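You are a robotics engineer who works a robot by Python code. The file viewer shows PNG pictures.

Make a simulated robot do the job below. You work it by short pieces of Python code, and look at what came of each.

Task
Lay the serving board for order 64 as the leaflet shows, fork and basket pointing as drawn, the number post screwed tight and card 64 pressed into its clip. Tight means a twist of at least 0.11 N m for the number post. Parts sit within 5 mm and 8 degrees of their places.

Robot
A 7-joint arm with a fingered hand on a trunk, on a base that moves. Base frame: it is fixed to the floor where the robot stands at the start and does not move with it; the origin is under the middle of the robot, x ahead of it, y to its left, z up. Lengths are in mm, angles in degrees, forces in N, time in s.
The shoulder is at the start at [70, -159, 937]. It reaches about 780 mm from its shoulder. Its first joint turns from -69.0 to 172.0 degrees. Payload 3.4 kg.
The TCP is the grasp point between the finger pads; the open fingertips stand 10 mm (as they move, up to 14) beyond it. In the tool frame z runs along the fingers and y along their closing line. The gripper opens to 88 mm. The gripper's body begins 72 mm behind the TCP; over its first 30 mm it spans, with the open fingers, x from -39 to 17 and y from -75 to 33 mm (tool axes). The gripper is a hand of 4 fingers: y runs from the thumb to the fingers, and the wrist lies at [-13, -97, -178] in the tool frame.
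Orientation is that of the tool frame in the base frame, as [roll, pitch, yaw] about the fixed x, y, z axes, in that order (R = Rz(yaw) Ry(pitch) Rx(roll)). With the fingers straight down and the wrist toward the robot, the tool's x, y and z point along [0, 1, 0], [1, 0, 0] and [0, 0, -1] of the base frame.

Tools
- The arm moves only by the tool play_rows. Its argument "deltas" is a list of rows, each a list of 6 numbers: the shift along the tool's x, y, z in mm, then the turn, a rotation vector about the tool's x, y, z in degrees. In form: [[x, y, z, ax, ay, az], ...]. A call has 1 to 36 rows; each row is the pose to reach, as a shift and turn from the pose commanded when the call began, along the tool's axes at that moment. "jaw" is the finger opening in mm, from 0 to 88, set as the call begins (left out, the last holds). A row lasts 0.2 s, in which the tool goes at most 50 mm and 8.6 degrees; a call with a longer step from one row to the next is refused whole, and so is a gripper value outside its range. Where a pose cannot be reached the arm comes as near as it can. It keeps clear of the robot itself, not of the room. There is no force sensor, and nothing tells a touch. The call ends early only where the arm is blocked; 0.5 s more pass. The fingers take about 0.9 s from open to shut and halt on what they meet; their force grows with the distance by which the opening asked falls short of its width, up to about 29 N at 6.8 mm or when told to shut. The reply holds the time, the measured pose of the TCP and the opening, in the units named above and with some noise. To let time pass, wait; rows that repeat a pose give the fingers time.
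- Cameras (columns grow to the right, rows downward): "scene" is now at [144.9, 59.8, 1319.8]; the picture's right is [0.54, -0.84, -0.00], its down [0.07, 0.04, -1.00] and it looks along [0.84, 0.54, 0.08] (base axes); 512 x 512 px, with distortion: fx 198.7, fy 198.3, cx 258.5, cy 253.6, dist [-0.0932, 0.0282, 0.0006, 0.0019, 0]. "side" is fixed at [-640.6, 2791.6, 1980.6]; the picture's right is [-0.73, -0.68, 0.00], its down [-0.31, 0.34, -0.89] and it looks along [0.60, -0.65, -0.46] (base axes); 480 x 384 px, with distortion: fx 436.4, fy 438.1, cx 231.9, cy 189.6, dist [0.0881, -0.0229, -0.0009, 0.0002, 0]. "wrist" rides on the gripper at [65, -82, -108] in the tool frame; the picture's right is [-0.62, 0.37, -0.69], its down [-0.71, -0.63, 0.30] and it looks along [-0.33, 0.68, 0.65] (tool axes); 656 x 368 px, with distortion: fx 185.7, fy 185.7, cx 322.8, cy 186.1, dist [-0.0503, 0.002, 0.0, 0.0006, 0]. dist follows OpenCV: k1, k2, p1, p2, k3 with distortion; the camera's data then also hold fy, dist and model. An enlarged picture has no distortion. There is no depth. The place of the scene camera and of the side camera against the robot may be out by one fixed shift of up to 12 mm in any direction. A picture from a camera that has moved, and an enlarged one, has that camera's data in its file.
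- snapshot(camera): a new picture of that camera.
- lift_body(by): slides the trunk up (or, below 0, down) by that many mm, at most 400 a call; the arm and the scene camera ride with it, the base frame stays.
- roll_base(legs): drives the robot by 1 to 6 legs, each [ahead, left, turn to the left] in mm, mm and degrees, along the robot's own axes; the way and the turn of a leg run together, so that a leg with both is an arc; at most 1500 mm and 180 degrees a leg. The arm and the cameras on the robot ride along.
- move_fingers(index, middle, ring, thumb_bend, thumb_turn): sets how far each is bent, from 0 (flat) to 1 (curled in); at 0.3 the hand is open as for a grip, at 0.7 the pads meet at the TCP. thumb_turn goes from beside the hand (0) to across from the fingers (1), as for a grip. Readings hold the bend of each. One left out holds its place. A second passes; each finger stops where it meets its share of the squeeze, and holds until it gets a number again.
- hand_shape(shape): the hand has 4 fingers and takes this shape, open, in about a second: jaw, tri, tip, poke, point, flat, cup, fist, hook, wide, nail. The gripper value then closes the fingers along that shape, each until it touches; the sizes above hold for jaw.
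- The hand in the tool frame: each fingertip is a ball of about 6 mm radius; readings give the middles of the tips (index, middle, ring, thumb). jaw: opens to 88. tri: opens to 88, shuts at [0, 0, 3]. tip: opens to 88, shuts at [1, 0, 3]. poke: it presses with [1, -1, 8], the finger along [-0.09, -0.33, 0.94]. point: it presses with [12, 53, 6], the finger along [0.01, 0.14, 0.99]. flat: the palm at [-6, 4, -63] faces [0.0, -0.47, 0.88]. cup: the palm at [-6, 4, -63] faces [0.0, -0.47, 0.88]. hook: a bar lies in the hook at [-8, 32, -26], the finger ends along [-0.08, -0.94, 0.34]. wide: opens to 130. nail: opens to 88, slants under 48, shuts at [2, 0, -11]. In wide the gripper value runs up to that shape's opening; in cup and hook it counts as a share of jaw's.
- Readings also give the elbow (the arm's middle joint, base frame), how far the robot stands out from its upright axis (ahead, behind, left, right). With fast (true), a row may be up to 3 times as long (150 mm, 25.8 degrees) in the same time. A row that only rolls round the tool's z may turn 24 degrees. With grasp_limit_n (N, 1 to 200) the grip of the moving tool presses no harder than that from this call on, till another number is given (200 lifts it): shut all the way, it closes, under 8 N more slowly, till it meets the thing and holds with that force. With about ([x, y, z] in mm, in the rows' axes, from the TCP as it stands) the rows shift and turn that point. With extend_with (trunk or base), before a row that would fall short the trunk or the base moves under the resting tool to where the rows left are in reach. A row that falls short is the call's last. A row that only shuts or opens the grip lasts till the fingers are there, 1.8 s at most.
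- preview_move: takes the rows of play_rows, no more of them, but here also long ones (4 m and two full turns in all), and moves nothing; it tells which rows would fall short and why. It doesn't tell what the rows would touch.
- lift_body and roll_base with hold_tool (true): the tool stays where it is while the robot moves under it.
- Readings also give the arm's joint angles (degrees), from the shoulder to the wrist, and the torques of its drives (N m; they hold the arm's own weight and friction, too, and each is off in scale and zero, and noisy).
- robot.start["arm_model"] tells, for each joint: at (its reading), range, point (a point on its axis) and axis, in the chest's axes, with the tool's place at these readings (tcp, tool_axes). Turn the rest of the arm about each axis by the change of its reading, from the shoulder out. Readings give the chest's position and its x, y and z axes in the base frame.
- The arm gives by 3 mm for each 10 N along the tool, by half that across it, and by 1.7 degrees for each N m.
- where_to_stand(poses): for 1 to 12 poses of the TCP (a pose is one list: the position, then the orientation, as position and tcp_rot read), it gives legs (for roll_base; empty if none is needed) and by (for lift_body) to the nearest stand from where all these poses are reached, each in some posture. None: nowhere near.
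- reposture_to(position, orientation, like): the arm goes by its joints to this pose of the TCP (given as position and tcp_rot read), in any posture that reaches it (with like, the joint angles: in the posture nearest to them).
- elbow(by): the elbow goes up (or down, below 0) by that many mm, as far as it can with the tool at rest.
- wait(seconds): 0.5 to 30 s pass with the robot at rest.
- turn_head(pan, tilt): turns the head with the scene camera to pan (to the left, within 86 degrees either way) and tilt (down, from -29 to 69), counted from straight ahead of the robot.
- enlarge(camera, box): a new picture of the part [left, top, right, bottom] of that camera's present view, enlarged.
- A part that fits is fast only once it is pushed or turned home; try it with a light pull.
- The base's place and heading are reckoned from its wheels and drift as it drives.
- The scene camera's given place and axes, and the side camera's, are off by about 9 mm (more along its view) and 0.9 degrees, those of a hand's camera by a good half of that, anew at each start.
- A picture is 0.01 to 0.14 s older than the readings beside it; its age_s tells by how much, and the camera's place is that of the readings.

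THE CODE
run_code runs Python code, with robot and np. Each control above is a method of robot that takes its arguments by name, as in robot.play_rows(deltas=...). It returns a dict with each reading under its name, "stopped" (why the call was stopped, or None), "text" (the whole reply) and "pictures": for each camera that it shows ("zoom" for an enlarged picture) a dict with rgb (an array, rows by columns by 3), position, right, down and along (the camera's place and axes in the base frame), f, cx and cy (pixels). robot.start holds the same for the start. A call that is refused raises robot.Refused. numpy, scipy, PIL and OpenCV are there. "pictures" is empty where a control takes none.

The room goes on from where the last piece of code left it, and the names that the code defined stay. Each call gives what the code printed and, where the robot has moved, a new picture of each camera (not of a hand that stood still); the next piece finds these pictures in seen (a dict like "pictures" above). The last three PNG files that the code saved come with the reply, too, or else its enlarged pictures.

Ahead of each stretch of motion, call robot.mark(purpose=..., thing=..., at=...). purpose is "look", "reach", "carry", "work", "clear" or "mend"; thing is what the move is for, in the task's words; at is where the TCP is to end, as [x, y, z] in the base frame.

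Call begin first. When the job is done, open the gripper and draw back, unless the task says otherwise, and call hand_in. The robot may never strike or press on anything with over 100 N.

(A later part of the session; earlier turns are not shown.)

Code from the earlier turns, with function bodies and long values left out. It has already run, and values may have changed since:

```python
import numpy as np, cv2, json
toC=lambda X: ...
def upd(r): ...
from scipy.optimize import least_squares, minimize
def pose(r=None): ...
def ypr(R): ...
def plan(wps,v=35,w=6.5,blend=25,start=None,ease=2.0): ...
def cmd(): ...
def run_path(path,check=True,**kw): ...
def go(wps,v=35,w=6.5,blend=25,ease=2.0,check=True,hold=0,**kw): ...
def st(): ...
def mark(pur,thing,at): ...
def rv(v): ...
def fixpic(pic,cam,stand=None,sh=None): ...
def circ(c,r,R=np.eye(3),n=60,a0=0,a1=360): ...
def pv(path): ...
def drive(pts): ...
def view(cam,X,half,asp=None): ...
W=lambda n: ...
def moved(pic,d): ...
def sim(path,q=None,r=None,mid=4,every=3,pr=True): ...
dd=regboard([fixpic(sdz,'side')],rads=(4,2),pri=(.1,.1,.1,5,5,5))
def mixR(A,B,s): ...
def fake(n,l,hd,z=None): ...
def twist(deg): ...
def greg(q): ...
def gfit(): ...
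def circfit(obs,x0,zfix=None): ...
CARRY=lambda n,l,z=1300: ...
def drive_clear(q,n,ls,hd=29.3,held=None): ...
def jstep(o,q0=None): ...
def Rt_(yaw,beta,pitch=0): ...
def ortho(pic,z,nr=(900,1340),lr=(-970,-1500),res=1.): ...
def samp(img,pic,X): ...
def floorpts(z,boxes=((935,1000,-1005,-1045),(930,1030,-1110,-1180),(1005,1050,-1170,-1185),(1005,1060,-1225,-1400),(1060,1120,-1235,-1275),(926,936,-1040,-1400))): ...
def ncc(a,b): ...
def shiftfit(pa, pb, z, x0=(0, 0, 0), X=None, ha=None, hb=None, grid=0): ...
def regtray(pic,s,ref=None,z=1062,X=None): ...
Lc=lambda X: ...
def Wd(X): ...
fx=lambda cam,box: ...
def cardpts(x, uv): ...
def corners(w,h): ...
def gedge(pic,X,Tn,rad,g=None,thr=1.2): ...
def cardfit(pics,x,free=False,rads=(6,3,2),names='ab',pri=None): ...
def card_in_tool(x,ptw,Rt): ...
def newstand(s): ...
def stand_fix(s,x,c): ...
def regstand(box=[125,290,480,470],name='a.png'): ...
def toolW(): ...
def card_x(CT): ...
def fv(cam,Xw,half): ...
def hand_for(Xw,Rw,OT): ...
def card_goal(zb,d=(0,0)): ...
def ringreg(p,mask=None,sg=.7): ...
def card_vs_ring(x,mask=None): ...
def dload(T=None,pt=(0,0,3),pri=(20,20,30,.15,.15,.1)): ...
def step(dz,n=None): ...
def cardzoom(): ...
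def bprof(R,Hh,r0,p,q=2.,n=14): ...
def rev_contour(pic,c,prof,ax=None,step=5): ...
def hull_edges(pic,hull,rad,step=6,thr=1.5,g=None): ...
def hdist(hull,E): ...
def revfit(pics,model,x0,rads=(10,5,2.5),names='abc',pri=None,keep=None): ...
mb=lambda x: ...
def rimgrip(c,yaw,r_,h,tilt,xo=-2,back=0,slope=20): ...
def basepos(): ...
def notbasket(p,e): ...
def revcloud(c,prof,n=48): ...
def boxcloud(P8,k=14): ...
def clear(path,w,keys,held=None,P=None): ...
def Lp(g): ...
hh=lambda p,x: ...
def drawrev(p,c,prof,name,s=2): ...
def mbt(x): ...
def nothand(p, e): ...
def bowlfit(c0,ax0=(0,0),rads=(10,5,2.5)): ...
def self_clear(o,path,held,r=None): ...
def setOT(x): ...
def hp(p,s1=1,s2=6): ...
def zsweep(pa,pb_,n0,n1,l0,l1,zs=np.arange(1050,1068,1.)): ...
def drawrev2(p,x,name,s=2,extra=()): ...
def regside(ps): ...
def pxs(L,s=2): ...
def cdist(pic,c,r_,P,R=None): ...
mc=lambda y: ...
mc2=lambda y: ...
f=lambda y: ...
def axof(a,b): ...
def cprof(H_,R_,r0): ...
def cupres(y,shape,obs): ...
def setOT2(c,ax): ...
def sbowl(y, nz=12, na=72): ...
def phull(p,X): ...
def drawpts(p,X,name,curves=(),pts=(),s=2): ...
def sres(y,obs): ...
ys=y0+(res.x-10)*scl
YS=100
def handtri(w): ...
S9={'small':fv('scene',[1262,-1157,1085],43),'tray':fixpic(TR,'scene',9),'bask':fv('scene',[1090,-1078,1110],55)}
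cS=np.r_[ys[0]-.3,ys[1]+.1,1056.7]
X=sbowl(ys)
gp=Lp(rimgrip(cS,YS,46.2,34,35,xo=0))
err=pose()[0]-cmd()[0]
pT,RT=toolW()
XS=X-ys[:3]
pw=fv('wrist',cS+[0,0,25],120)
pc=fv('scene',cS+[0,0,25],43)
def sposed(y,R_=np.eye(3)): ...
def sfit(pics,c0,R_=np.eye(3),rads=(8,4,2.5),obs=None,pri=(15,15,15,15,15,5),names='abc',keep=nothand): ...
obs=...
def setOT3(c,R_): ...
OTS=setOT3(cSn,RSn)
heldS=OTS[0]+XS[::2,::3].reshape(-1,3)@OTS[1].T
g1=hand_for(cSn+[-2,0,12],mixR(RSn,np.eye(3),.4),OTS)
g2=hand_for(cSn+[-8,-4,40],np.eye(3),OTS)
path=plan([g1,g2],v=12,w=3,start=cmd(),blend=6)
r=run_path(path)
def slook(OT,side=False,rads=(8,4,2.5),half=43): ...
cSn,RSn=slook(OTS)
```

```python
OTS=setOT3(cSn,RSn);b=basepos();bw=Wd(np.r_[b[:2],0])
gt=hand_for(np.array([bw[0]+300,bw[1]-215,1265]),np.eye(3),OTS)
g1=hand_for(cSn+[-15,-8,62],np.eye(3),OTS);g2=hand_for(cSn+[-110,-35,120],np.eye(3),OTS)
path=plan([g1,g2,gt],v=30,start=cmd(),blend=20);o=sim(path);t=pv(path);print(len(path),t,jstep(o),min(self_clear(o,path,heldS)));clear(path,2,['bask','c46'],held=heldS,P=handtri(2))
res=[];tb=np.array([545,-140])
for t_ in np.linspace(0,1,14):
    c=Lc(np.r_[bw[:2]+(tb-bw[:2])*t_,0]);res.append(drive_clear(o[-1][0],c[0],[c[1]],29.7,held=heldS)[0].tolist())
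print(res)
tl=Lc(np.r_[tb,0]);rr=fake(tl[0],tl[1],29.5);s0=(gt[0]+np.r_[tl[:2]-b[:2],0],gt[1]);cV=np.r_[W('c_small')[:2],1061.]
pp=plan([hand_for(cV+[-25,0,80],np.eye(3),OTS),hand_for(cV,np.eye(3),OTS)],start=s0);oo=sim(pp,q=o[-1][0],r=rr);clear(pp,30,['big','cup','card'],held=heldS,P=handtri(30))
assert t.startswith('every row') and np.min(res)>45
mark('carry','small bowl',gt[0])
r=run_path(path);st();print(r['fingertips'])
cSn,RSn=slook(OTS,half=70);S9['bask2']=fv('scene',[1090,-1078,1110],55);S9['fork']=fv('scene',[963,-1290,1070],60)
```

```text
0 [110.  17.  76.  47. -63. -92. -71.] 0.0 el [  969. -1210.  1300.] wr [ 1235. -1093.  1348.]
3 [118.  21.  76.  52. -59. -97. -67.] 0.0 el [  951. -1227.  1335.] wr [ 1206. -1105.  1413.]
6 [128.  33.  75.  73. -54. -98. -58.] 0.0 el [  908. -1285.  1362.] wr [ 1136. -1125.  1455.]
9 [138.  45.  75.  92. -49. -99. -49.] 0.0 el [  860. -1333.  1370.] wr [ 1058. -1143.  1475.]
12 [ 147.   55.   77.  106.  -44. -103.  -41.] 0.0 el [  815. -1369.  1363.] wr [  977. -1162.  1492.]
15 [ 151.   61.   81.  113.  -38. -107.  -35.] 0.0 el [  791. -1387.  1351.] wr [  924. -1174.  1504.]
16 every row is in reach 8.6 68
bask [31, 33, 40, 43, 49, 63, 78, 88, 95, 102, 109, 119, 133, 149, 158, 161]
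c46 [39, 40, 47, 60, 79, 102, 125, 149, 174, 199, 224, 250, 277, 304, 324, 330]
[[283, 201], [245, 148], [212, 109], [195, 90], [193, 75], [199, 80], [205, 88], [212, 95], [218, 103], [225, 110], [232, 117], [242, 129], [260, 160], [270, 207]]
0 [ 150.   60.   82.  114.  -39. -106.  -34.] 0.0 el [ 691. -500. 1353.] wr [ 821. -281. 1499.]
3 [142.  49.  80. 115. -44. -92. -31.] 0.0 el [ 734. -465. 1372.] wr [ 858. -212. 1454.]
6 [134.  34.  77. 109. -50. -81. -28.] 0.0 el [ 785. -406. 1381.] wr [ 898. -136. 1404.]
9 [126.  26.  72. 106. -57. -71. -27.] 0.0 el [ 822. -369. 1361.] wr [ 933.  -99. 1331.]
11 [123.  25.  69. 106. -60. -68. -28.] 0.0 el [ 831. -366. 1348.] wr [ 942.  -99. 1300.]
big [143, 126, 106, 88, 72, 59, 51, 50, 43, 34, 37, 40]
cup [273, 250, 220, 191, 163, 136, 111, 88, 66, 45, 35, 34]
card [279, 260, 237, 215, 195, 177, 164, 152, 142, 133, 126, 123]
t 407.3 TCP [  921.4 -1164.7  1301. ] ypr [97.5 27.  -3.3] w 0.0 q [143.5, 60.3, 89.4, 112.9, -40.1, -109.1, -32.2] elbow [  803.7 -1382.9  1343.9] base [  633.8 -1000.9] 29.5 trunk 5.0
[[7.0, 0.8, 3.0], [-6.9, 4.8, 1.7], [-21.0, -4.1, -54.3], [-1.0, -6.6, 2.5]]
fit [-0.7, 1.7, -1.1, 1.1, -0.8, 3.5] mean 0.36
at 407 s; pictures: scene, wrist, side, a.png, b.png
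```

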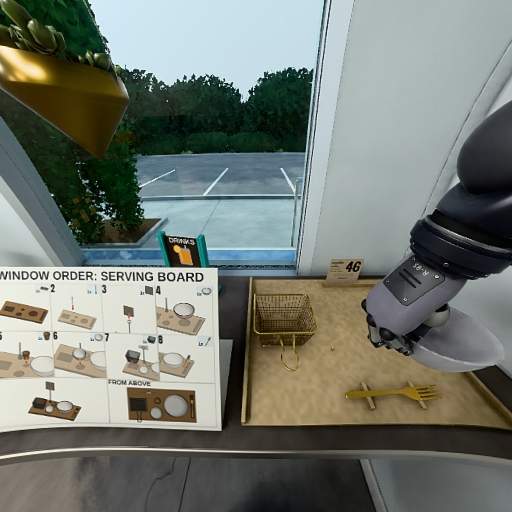

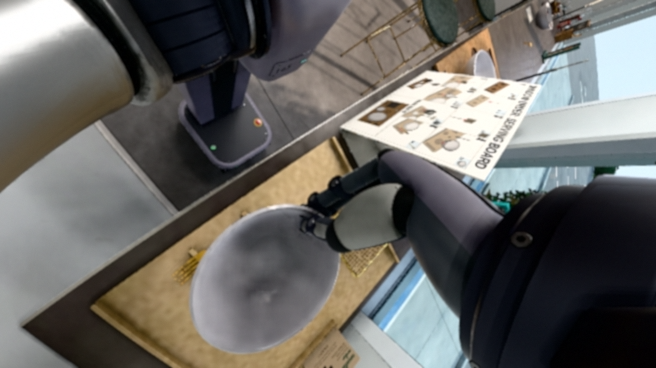

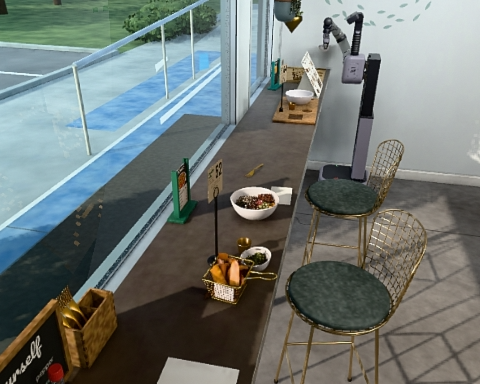

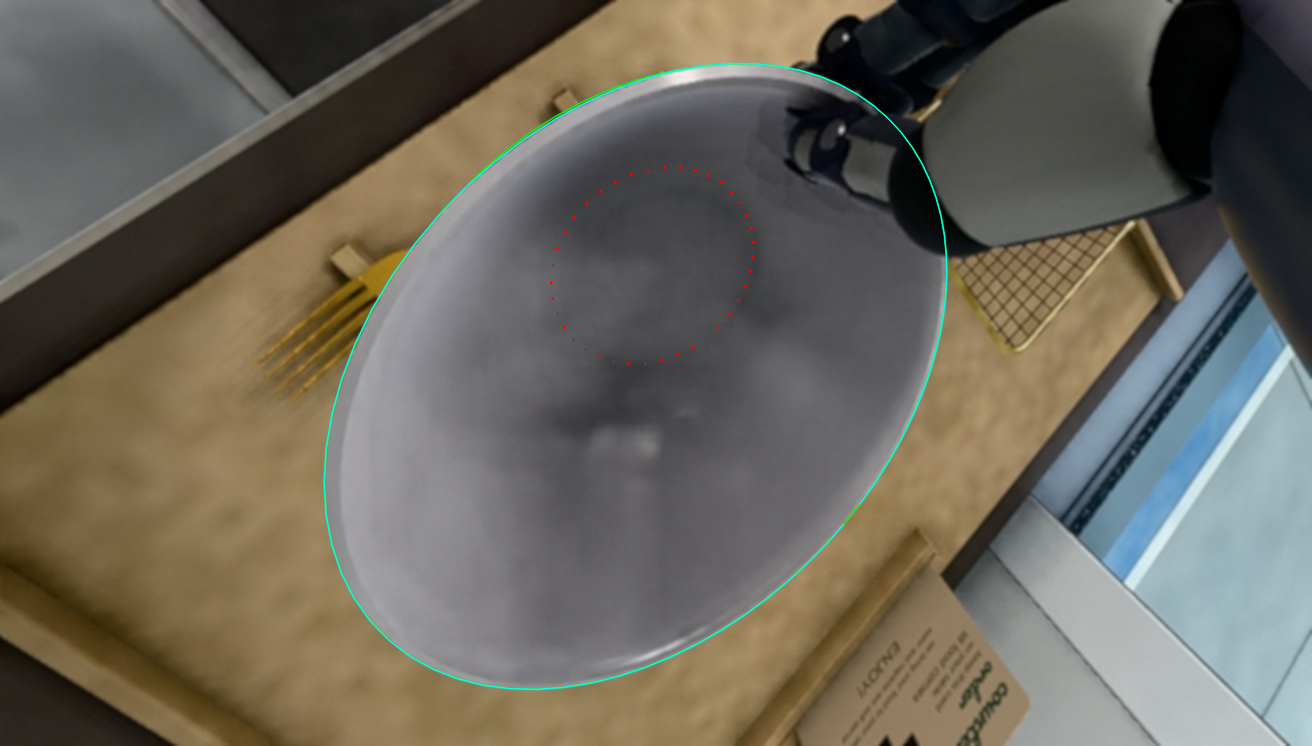

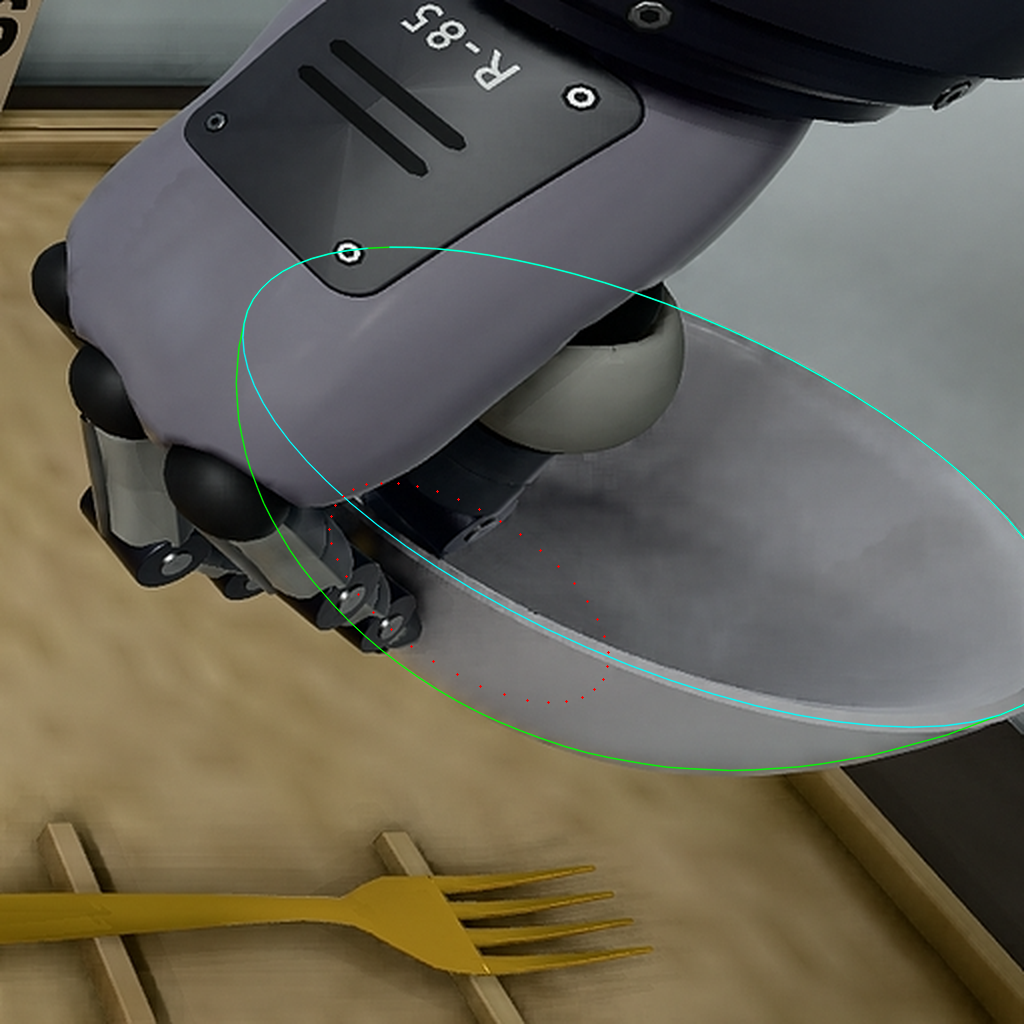

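```python
mark('carry','small bowl',pose()[0]+np.r_[tl[:2]-basepos()[:2],0])
r=drive([(tl[0],tl[1],29.5)]);print(r['stopped'],r['fingertips']);newstand(10);regstand([165,240,405,410],'c.png')
cSn,RSn=slook(OTS,half=70)
```

```text
t 412.1 TCP [ 808.7 -277.8 1298.9] ypr [97.8 26.8 -3.1] w 0.0 q [143.5, 60.4, 89.4, 112.9, -40.2, -109.1, -32.3] elbow [ 694.  -494.5 1342.1] base [ 521.4 -109.5] 29.9 trunk 5.0
[337.0, 250.0, 266.0, 455.0]
None [[7.0, 0.8, 3.0], [-6.9, 4.8, 1.7], [-21.0, -4.1, -54.3], [0.3, -6.7, 1.7]]
board moved [-3.02, 7.67, 0.13, 0.0] med 0.16 218
board moved [0.06, -0.01, 0.01, 0.0] med 0.19 218
SC [33.53, -17.26, -0.33] STUD [1118.6  -76.9 1080. ]
fit [-1.0, 4.2, 0.5, 2.6, -1.2, 26.7] mean 0.52
at 412 s; pictures: scene, wrist, side, c.png, a.png, b.png
```

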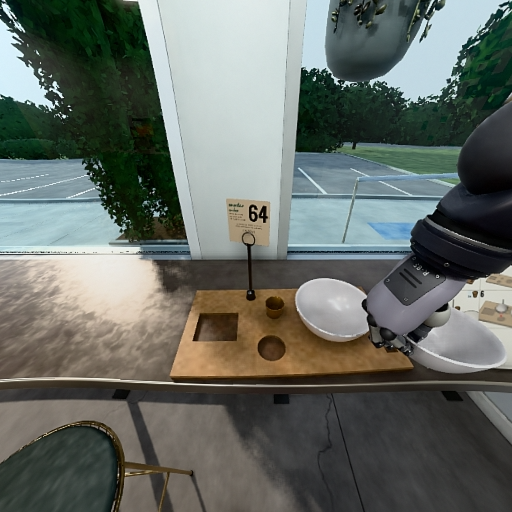

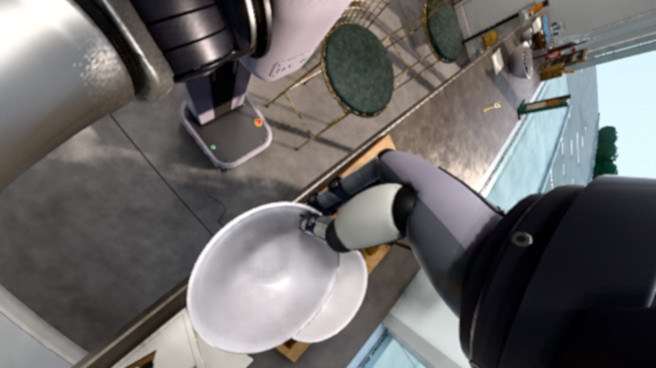

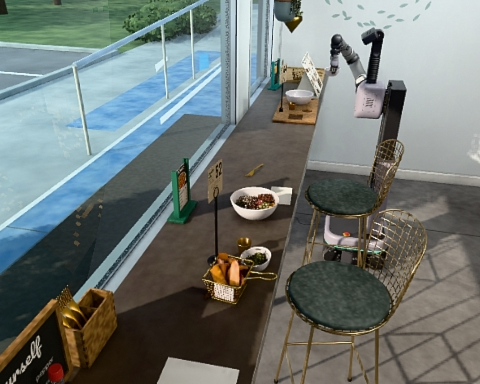

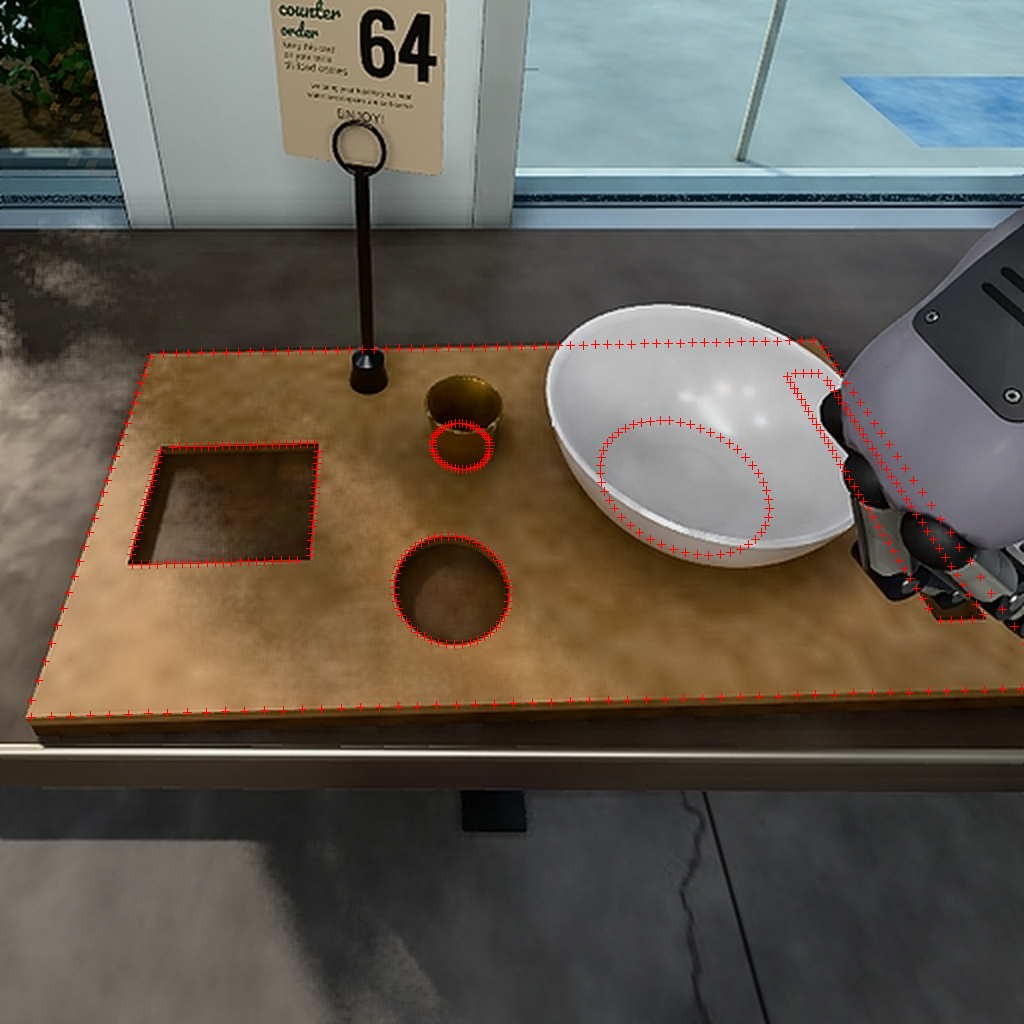

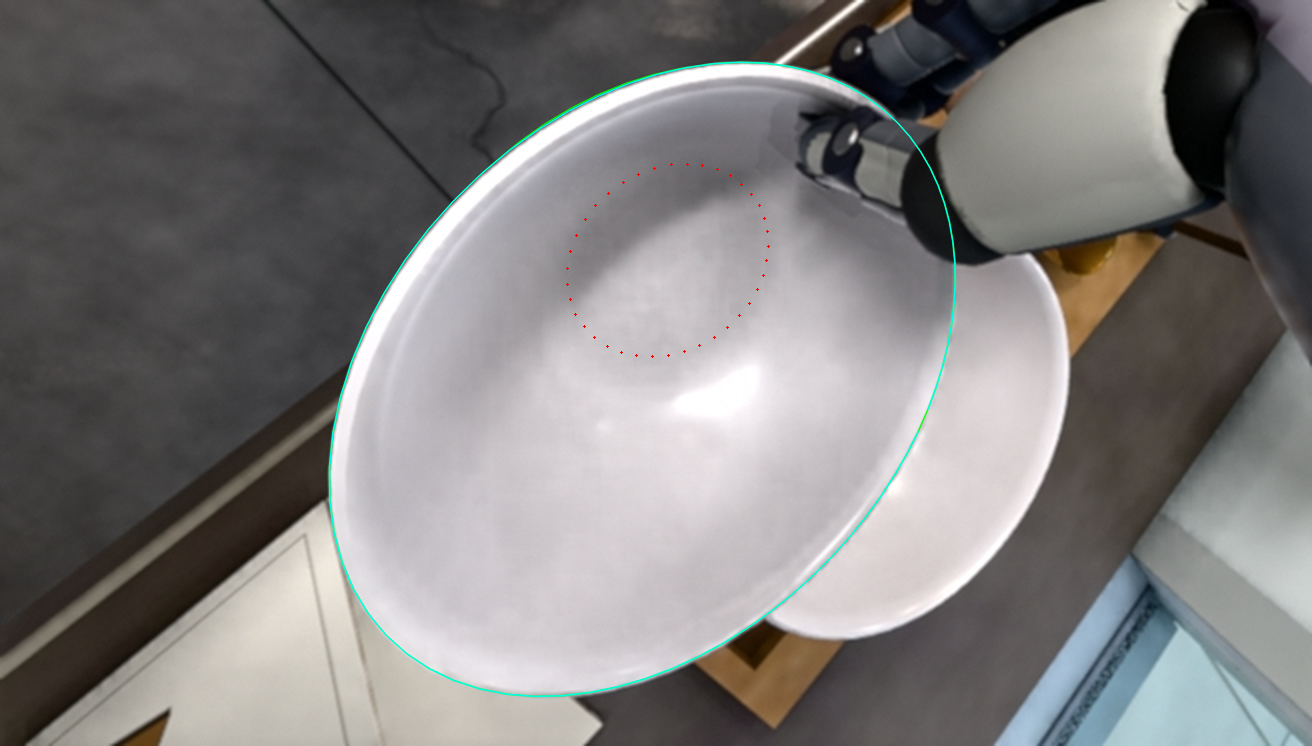

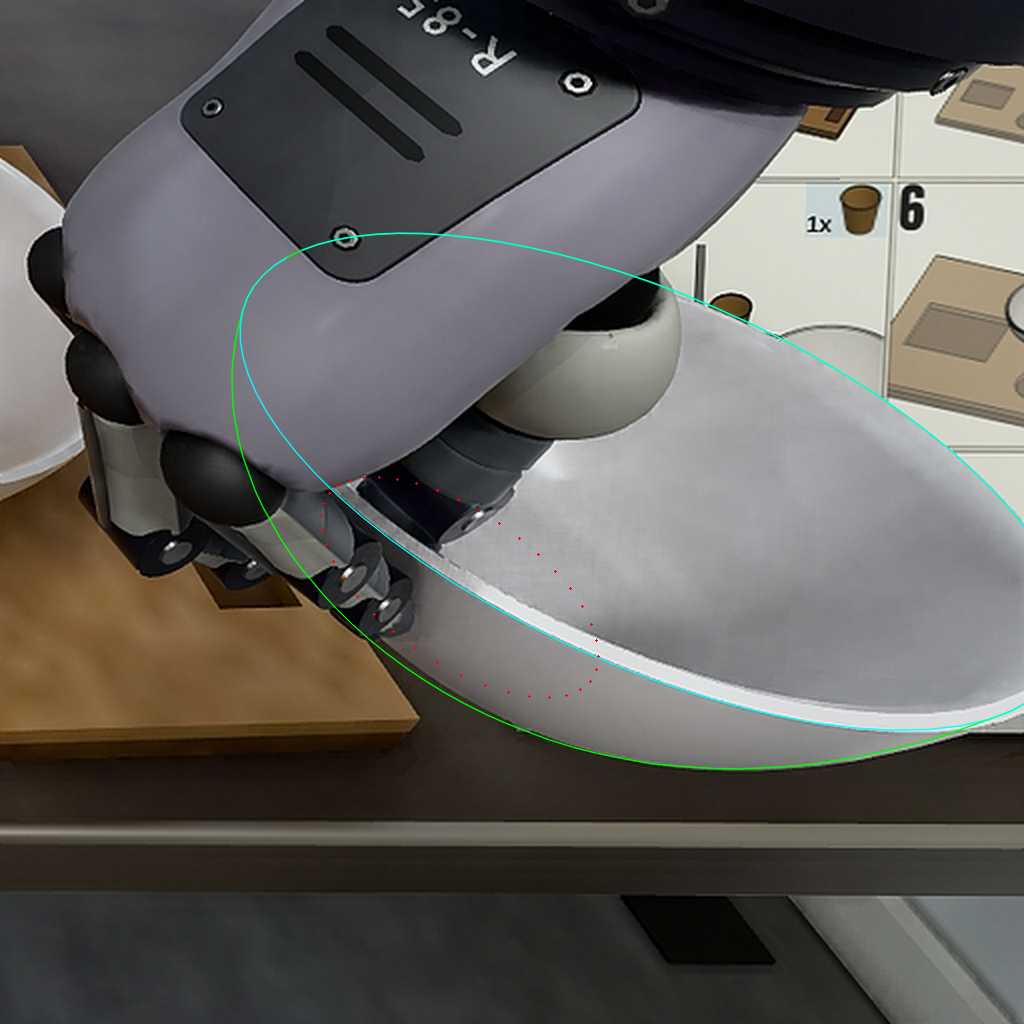

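```python
g1=hand_for(cV+[-35,5,95],np.eye(3),OTS);g2=hand_for(cV+[-3,0,42],np.eye(3),OTS);g3=hand_for(cV+[0,0,19],np.eye(3),OTS)
path=plan([g1,g2,g3],v=28,start=cmd(),blend=16,ease=2.5);o=sim(path);t=pv(path);print(t,jstep(o));clear(path,2,['big','cup','card'],held=heldS,P=handtri(2))
assert t.startswith('every row')
mark('carry','small bowl',g3[0]-[0,0,19])
r=run_path(path);st();print(r['fingertips'])
def slook(OT,side=True,rads=(8,4,2.5),half=43,c=None,R_=None):
    pT,RT=toolW()
    if c is None: c=pT+RT@OT[0];R_=RT@OT[1]
    pics=[fv('wrist',c+R_[:,2]*35,150),fv('scene',c+[0,0,25],half)]
    if side: pics.append(moved(fixpic(view('side',Lc(c+[0,0,30]),28),'side'),dd))
    SL['p']=pics
    return sfit(pics,c,R_,rads=rads,pri=(10,10,10,10,10,.1))
SL={};cSn,RSn=slook(OTS);print(cSn-cV,RSn[:,2].round(3).tolist())
```

```text
0 [ 143.   61.   89.  113.  -40. -108.  -33.] 0.0 el [ 694. -496. 1343.] wr [ 814. -279. 1499.]
3 [140.  52.  85. 114. -44. -98. -30.] 0.0 el [ 722. -470. 1359.] wr [ 840. -225. 1470.]
6 [135.  41.  82. 111. -48. -88. -27.] 0.0 el [ 760. -426. 1374.] wr [ 870. -161. 1435.]
9 [130.  28.  80. 104. -52. -81. -26.] 0.0 el [ 796. -371. 1377.] wr [ 899.  -97. 1400.]
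12 [124.  25.  74. 102. -58. -74. -29.] 0.0 el [ 819. -360. 1353.] wr [ 936.  -91. 1339.]
14 [122.  25.  73. 102. -60. -72. -28.] 0.0 el [ 823. -360. 1346.] wr [ 939.  -91. 1319.]
every row is in reach 4.3
big [145, 136, 121, 107, 94, 83, 75, 68, 65, 66, 58, 42, 30, 32, 33]
cup [278, 264, 241, 219, 197, 176, 155, 136, 119, 103, 84, 61, 42, 34, 32]
card [285, 273, 254, 237, 219, 203, 187, 174, 165, 157, 151, 138, 127, 124, 123]
t 416.3 TCP [ 935.2  -85.4 1115. ] ypr [97.8 27.1 -3.1] w 0.0 q [120.5, 25.4, 74.7, 102.3, -61.5, -73.3, -27.4] elbow [ 826.2 -360.7 1341.2] base [ 521.4 -109.5] 29.9 trunk 5.0
[[7.0, 0.8, 3.0], [-8.2, 3.6, 1.5], [-21.0, -4.1, -54.3], [0.3, -6.7, 1.7]]
fit [1.8, 1.1, 0.7, -0.0, -3.1, 0.0] mean 0.45
[ 1.6  1.2 19.2] [-0.055, 0.004, 0.999]
at 416 s; pictures: scene, wrist, side, a.png, b.png, c.png
```

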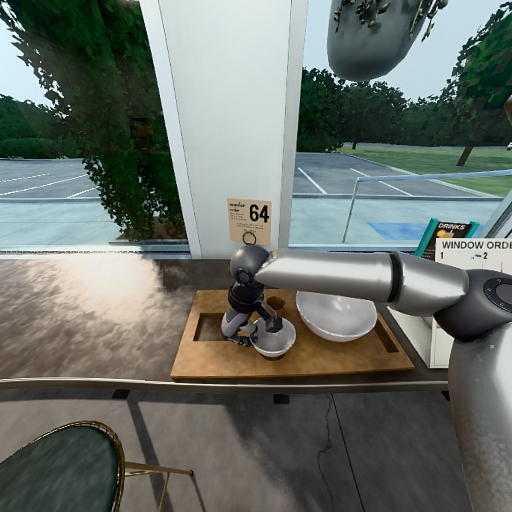

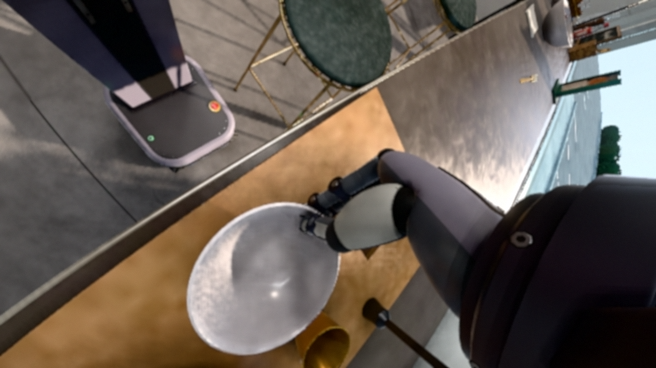

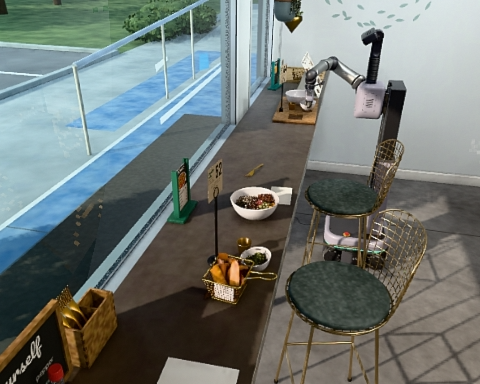

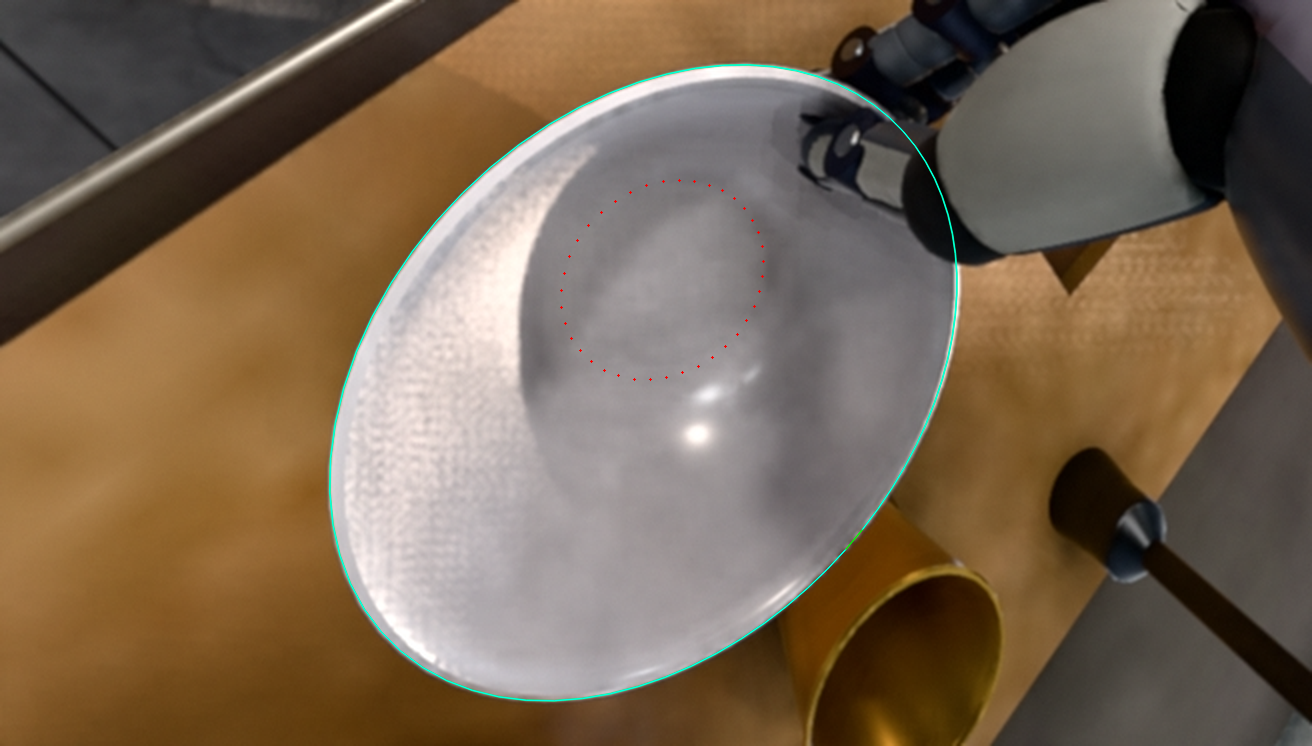

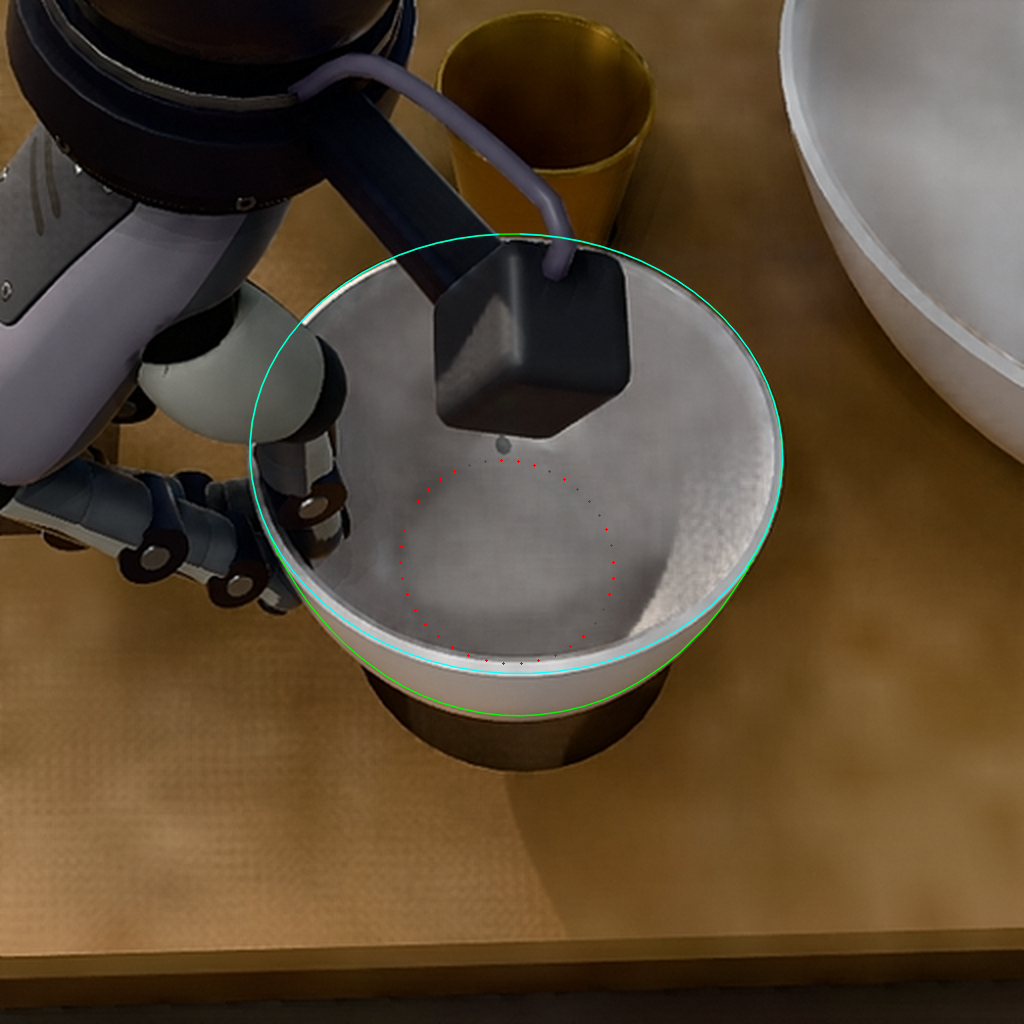

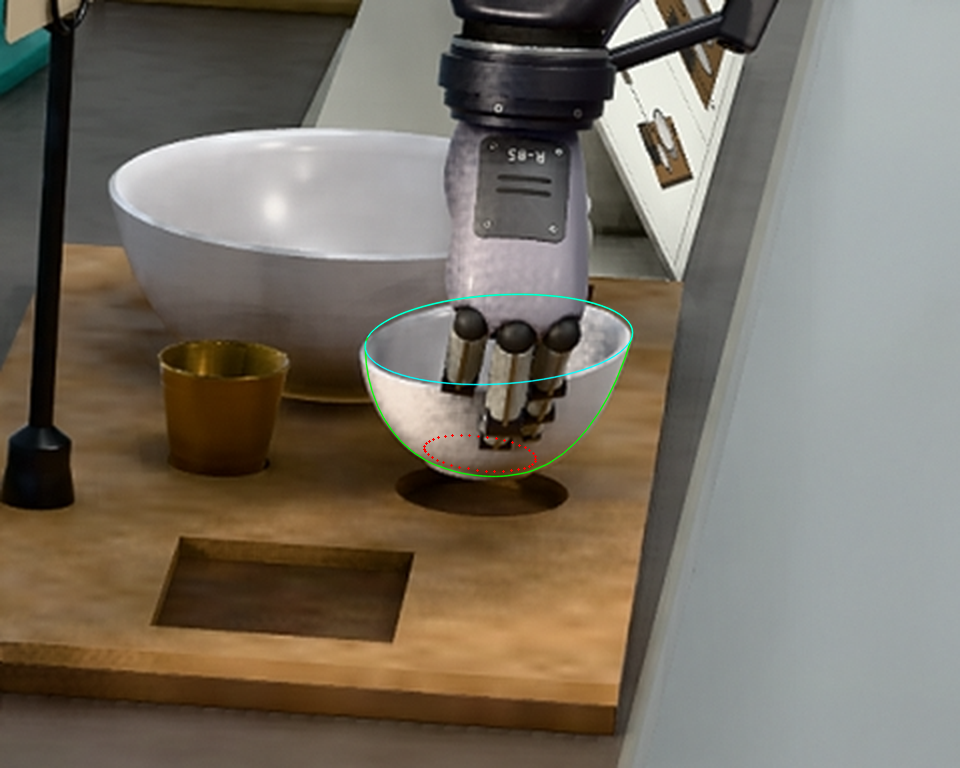

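```python
RS2=mixR(RSn,np.eye(3),.35);OTS=setOT3(cSn+[-.3,0,0],RS2);err=pose()[0]-cmd()[0];dR=pose()[1]@cmd()[1].T
g3=hand_for(cV+[0,0,10],np.eye(3),OTS);g4=hand_for(cV+[0,0,-.6],np.eye(3),OTS);print(g4[0]-pose()[0],ypr(g4[1]),err)
assert abs(ypr(g4[1])[0]-97.8)<3
r=go([(g3[0]-err,dR.T@g3[1]),(g4[0]-err,dR.T@g4[1])],v=5,w=1.5,blend=4,ease=1.5);print(r['fingertips'],pose()[0]-cmd()[0])
cSn,RSn=slook(OTS);print(cSn-cV,RSn[:,2].round(3).tolist())
```

```text
[ -0.1  -1.3 -19.1] [98.8 26.6 -0.9] [-0.1  0.2 -0.8]
t 417.8 TCP [ 935.5  -87.  1098.1] ypr [98.6 26.6 -1.3] w 0.0 q [118.7, 25.6, 73.3, 102.5, -61.6, -71.9, -28.1] elbow [ 825.6 -361.7 1331.7] base [ 521.4 -109.5] 29.9 trunk 5.0
[[7.0, 0.8, 3.0], [-8.2, 3.6, 1.5], [-21.0, -4.1, -54.3], [0.3, -6.7, 1.7]] [ 0.3 -0.   1.5]
fit [-0.5, -0.0, -0.7, 0.1, -1.1, 0.0] mean 0.41
[ 0.1 -0.2  0.9] [-0.026, -0.002, 1.0]
at 418 s; pictures: scene, wrist, side, a.png, b.png, c.png
```

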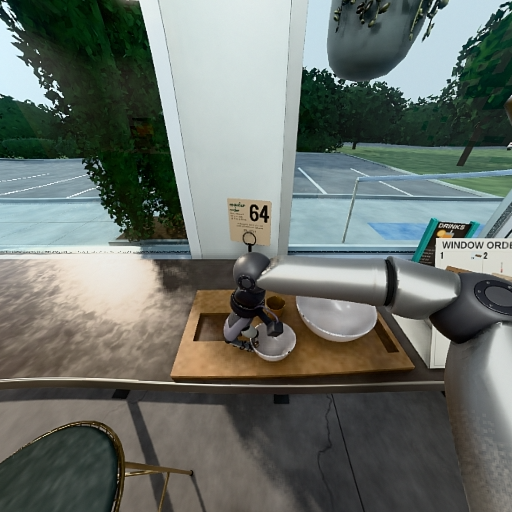

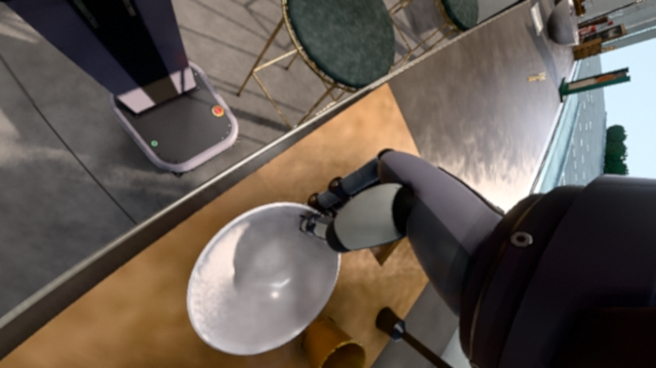

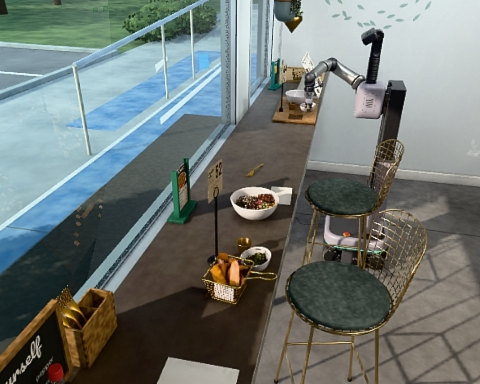

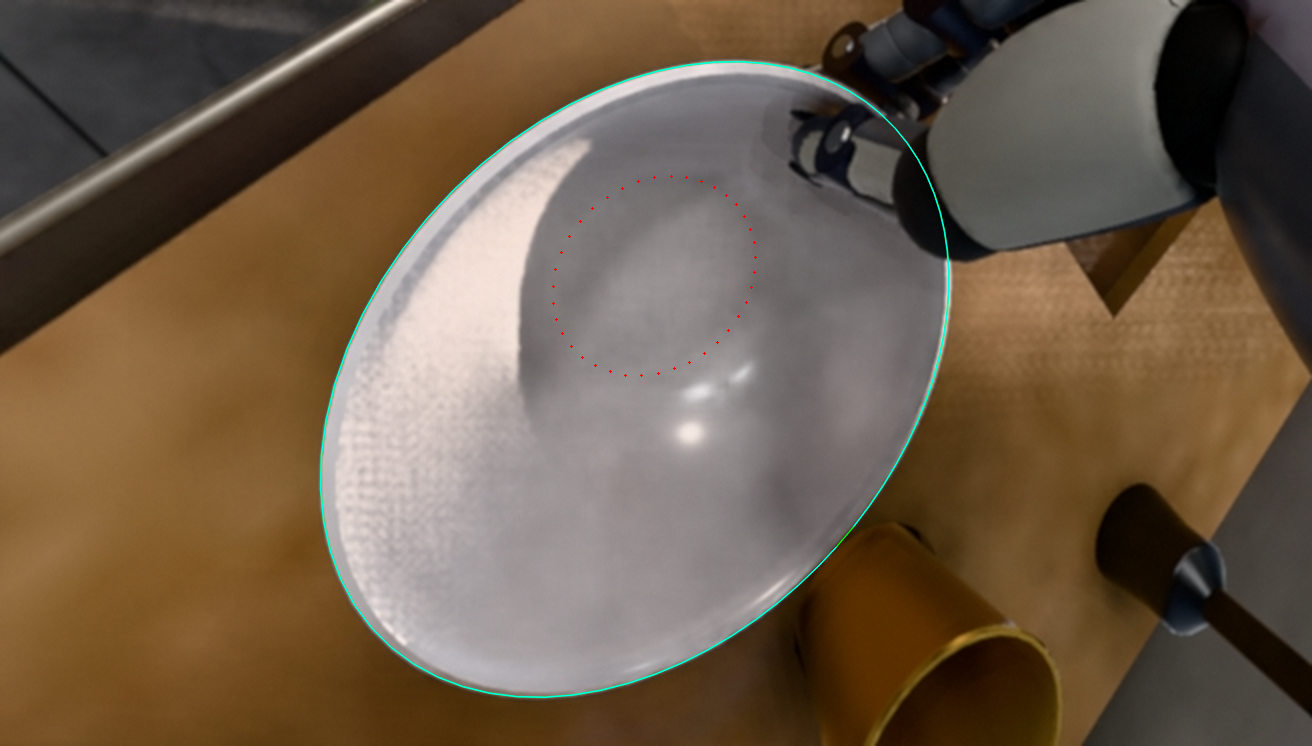

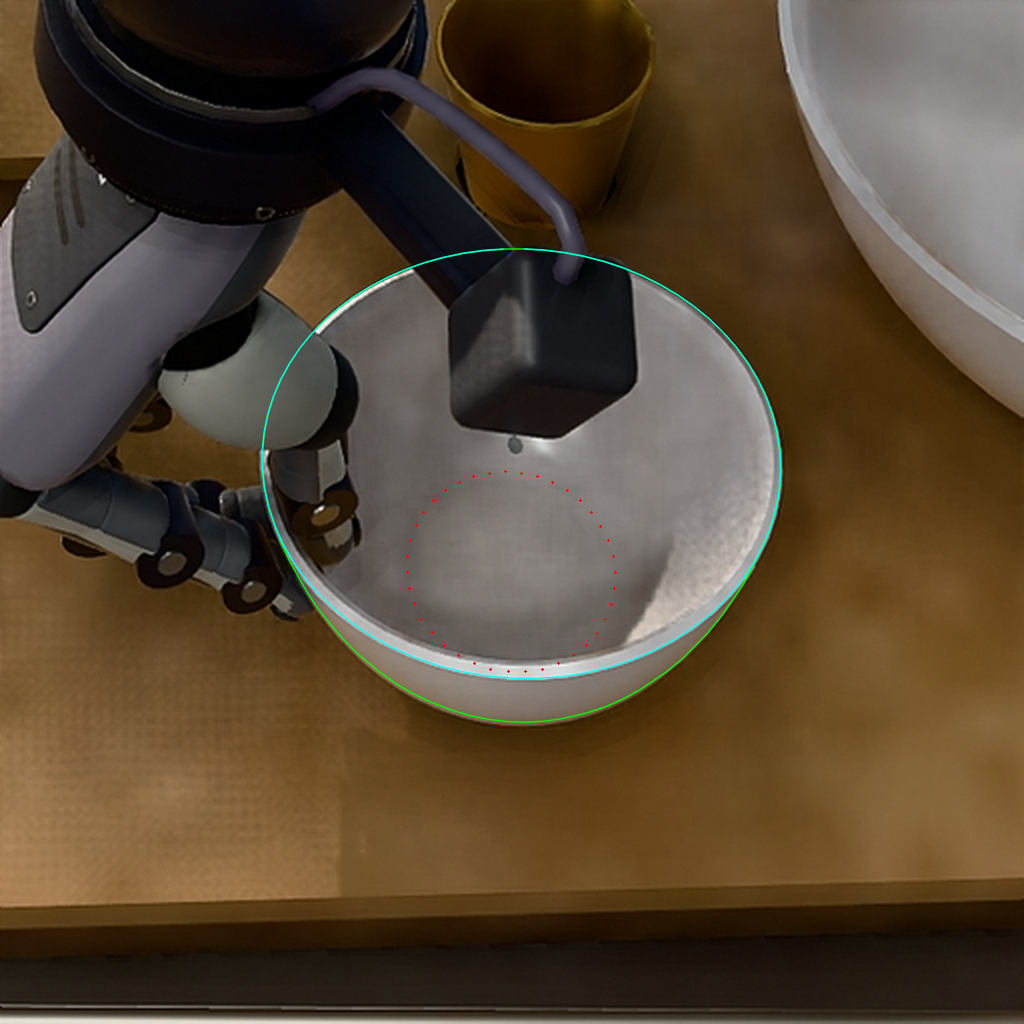

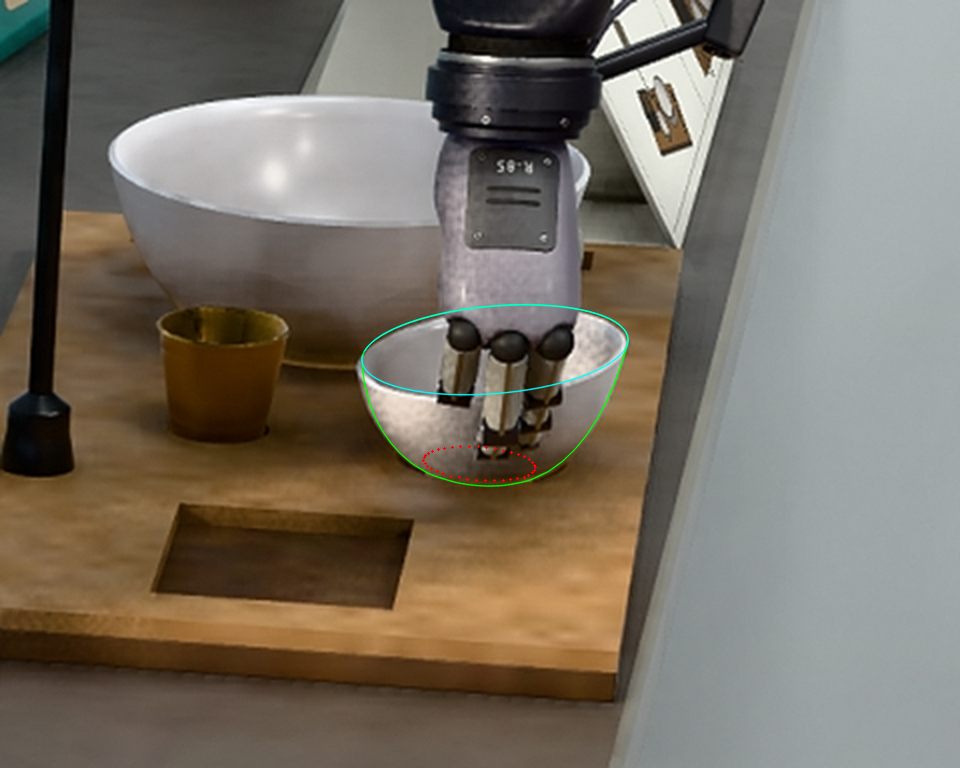

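```python
mark('clear','small bowl',pose()[0])
r=upd(robot.play_rows(deltas=[[0]*6],jaw=0,grasp_limit_n=3))
r=upd(robot.play_rows(deltas=[[0]*6],jaw=32));st();print(r['fingertips'])
cSn,RSn=slook(OTS,c=cV,R_=np.eye(3));print(cSn-cV,RSn[:,2].round(3).tolist())
```

```text
t 420.1 TCP [ 934.2  -86.1 1098.2] ypr [98.8 26.5 -0.8] w 31.2 q [118.6, 25.4, 73.4, 102.1, -61.1, -72.2, -28.3] elbow [ 830.4 -359.6 1329.9] base [ 521.4 -109.5] 29.9 trunk 5.0
[[7.0, 22.5, 3.2], [-6.8, 21.9, 3.6], [-21.0, -5.4, -46.6], [0.7, -23.1, 3.0]]
fit [-0.8, -0.2, -0.0, -1.3, 0.0, 0.0] mean 0.34
[-0.8 -0.2 -0. ] [0.001, 0.022, 1.0]
at 420 s; pictures: scene, wrist, side, a.png, b.png, c.png
```

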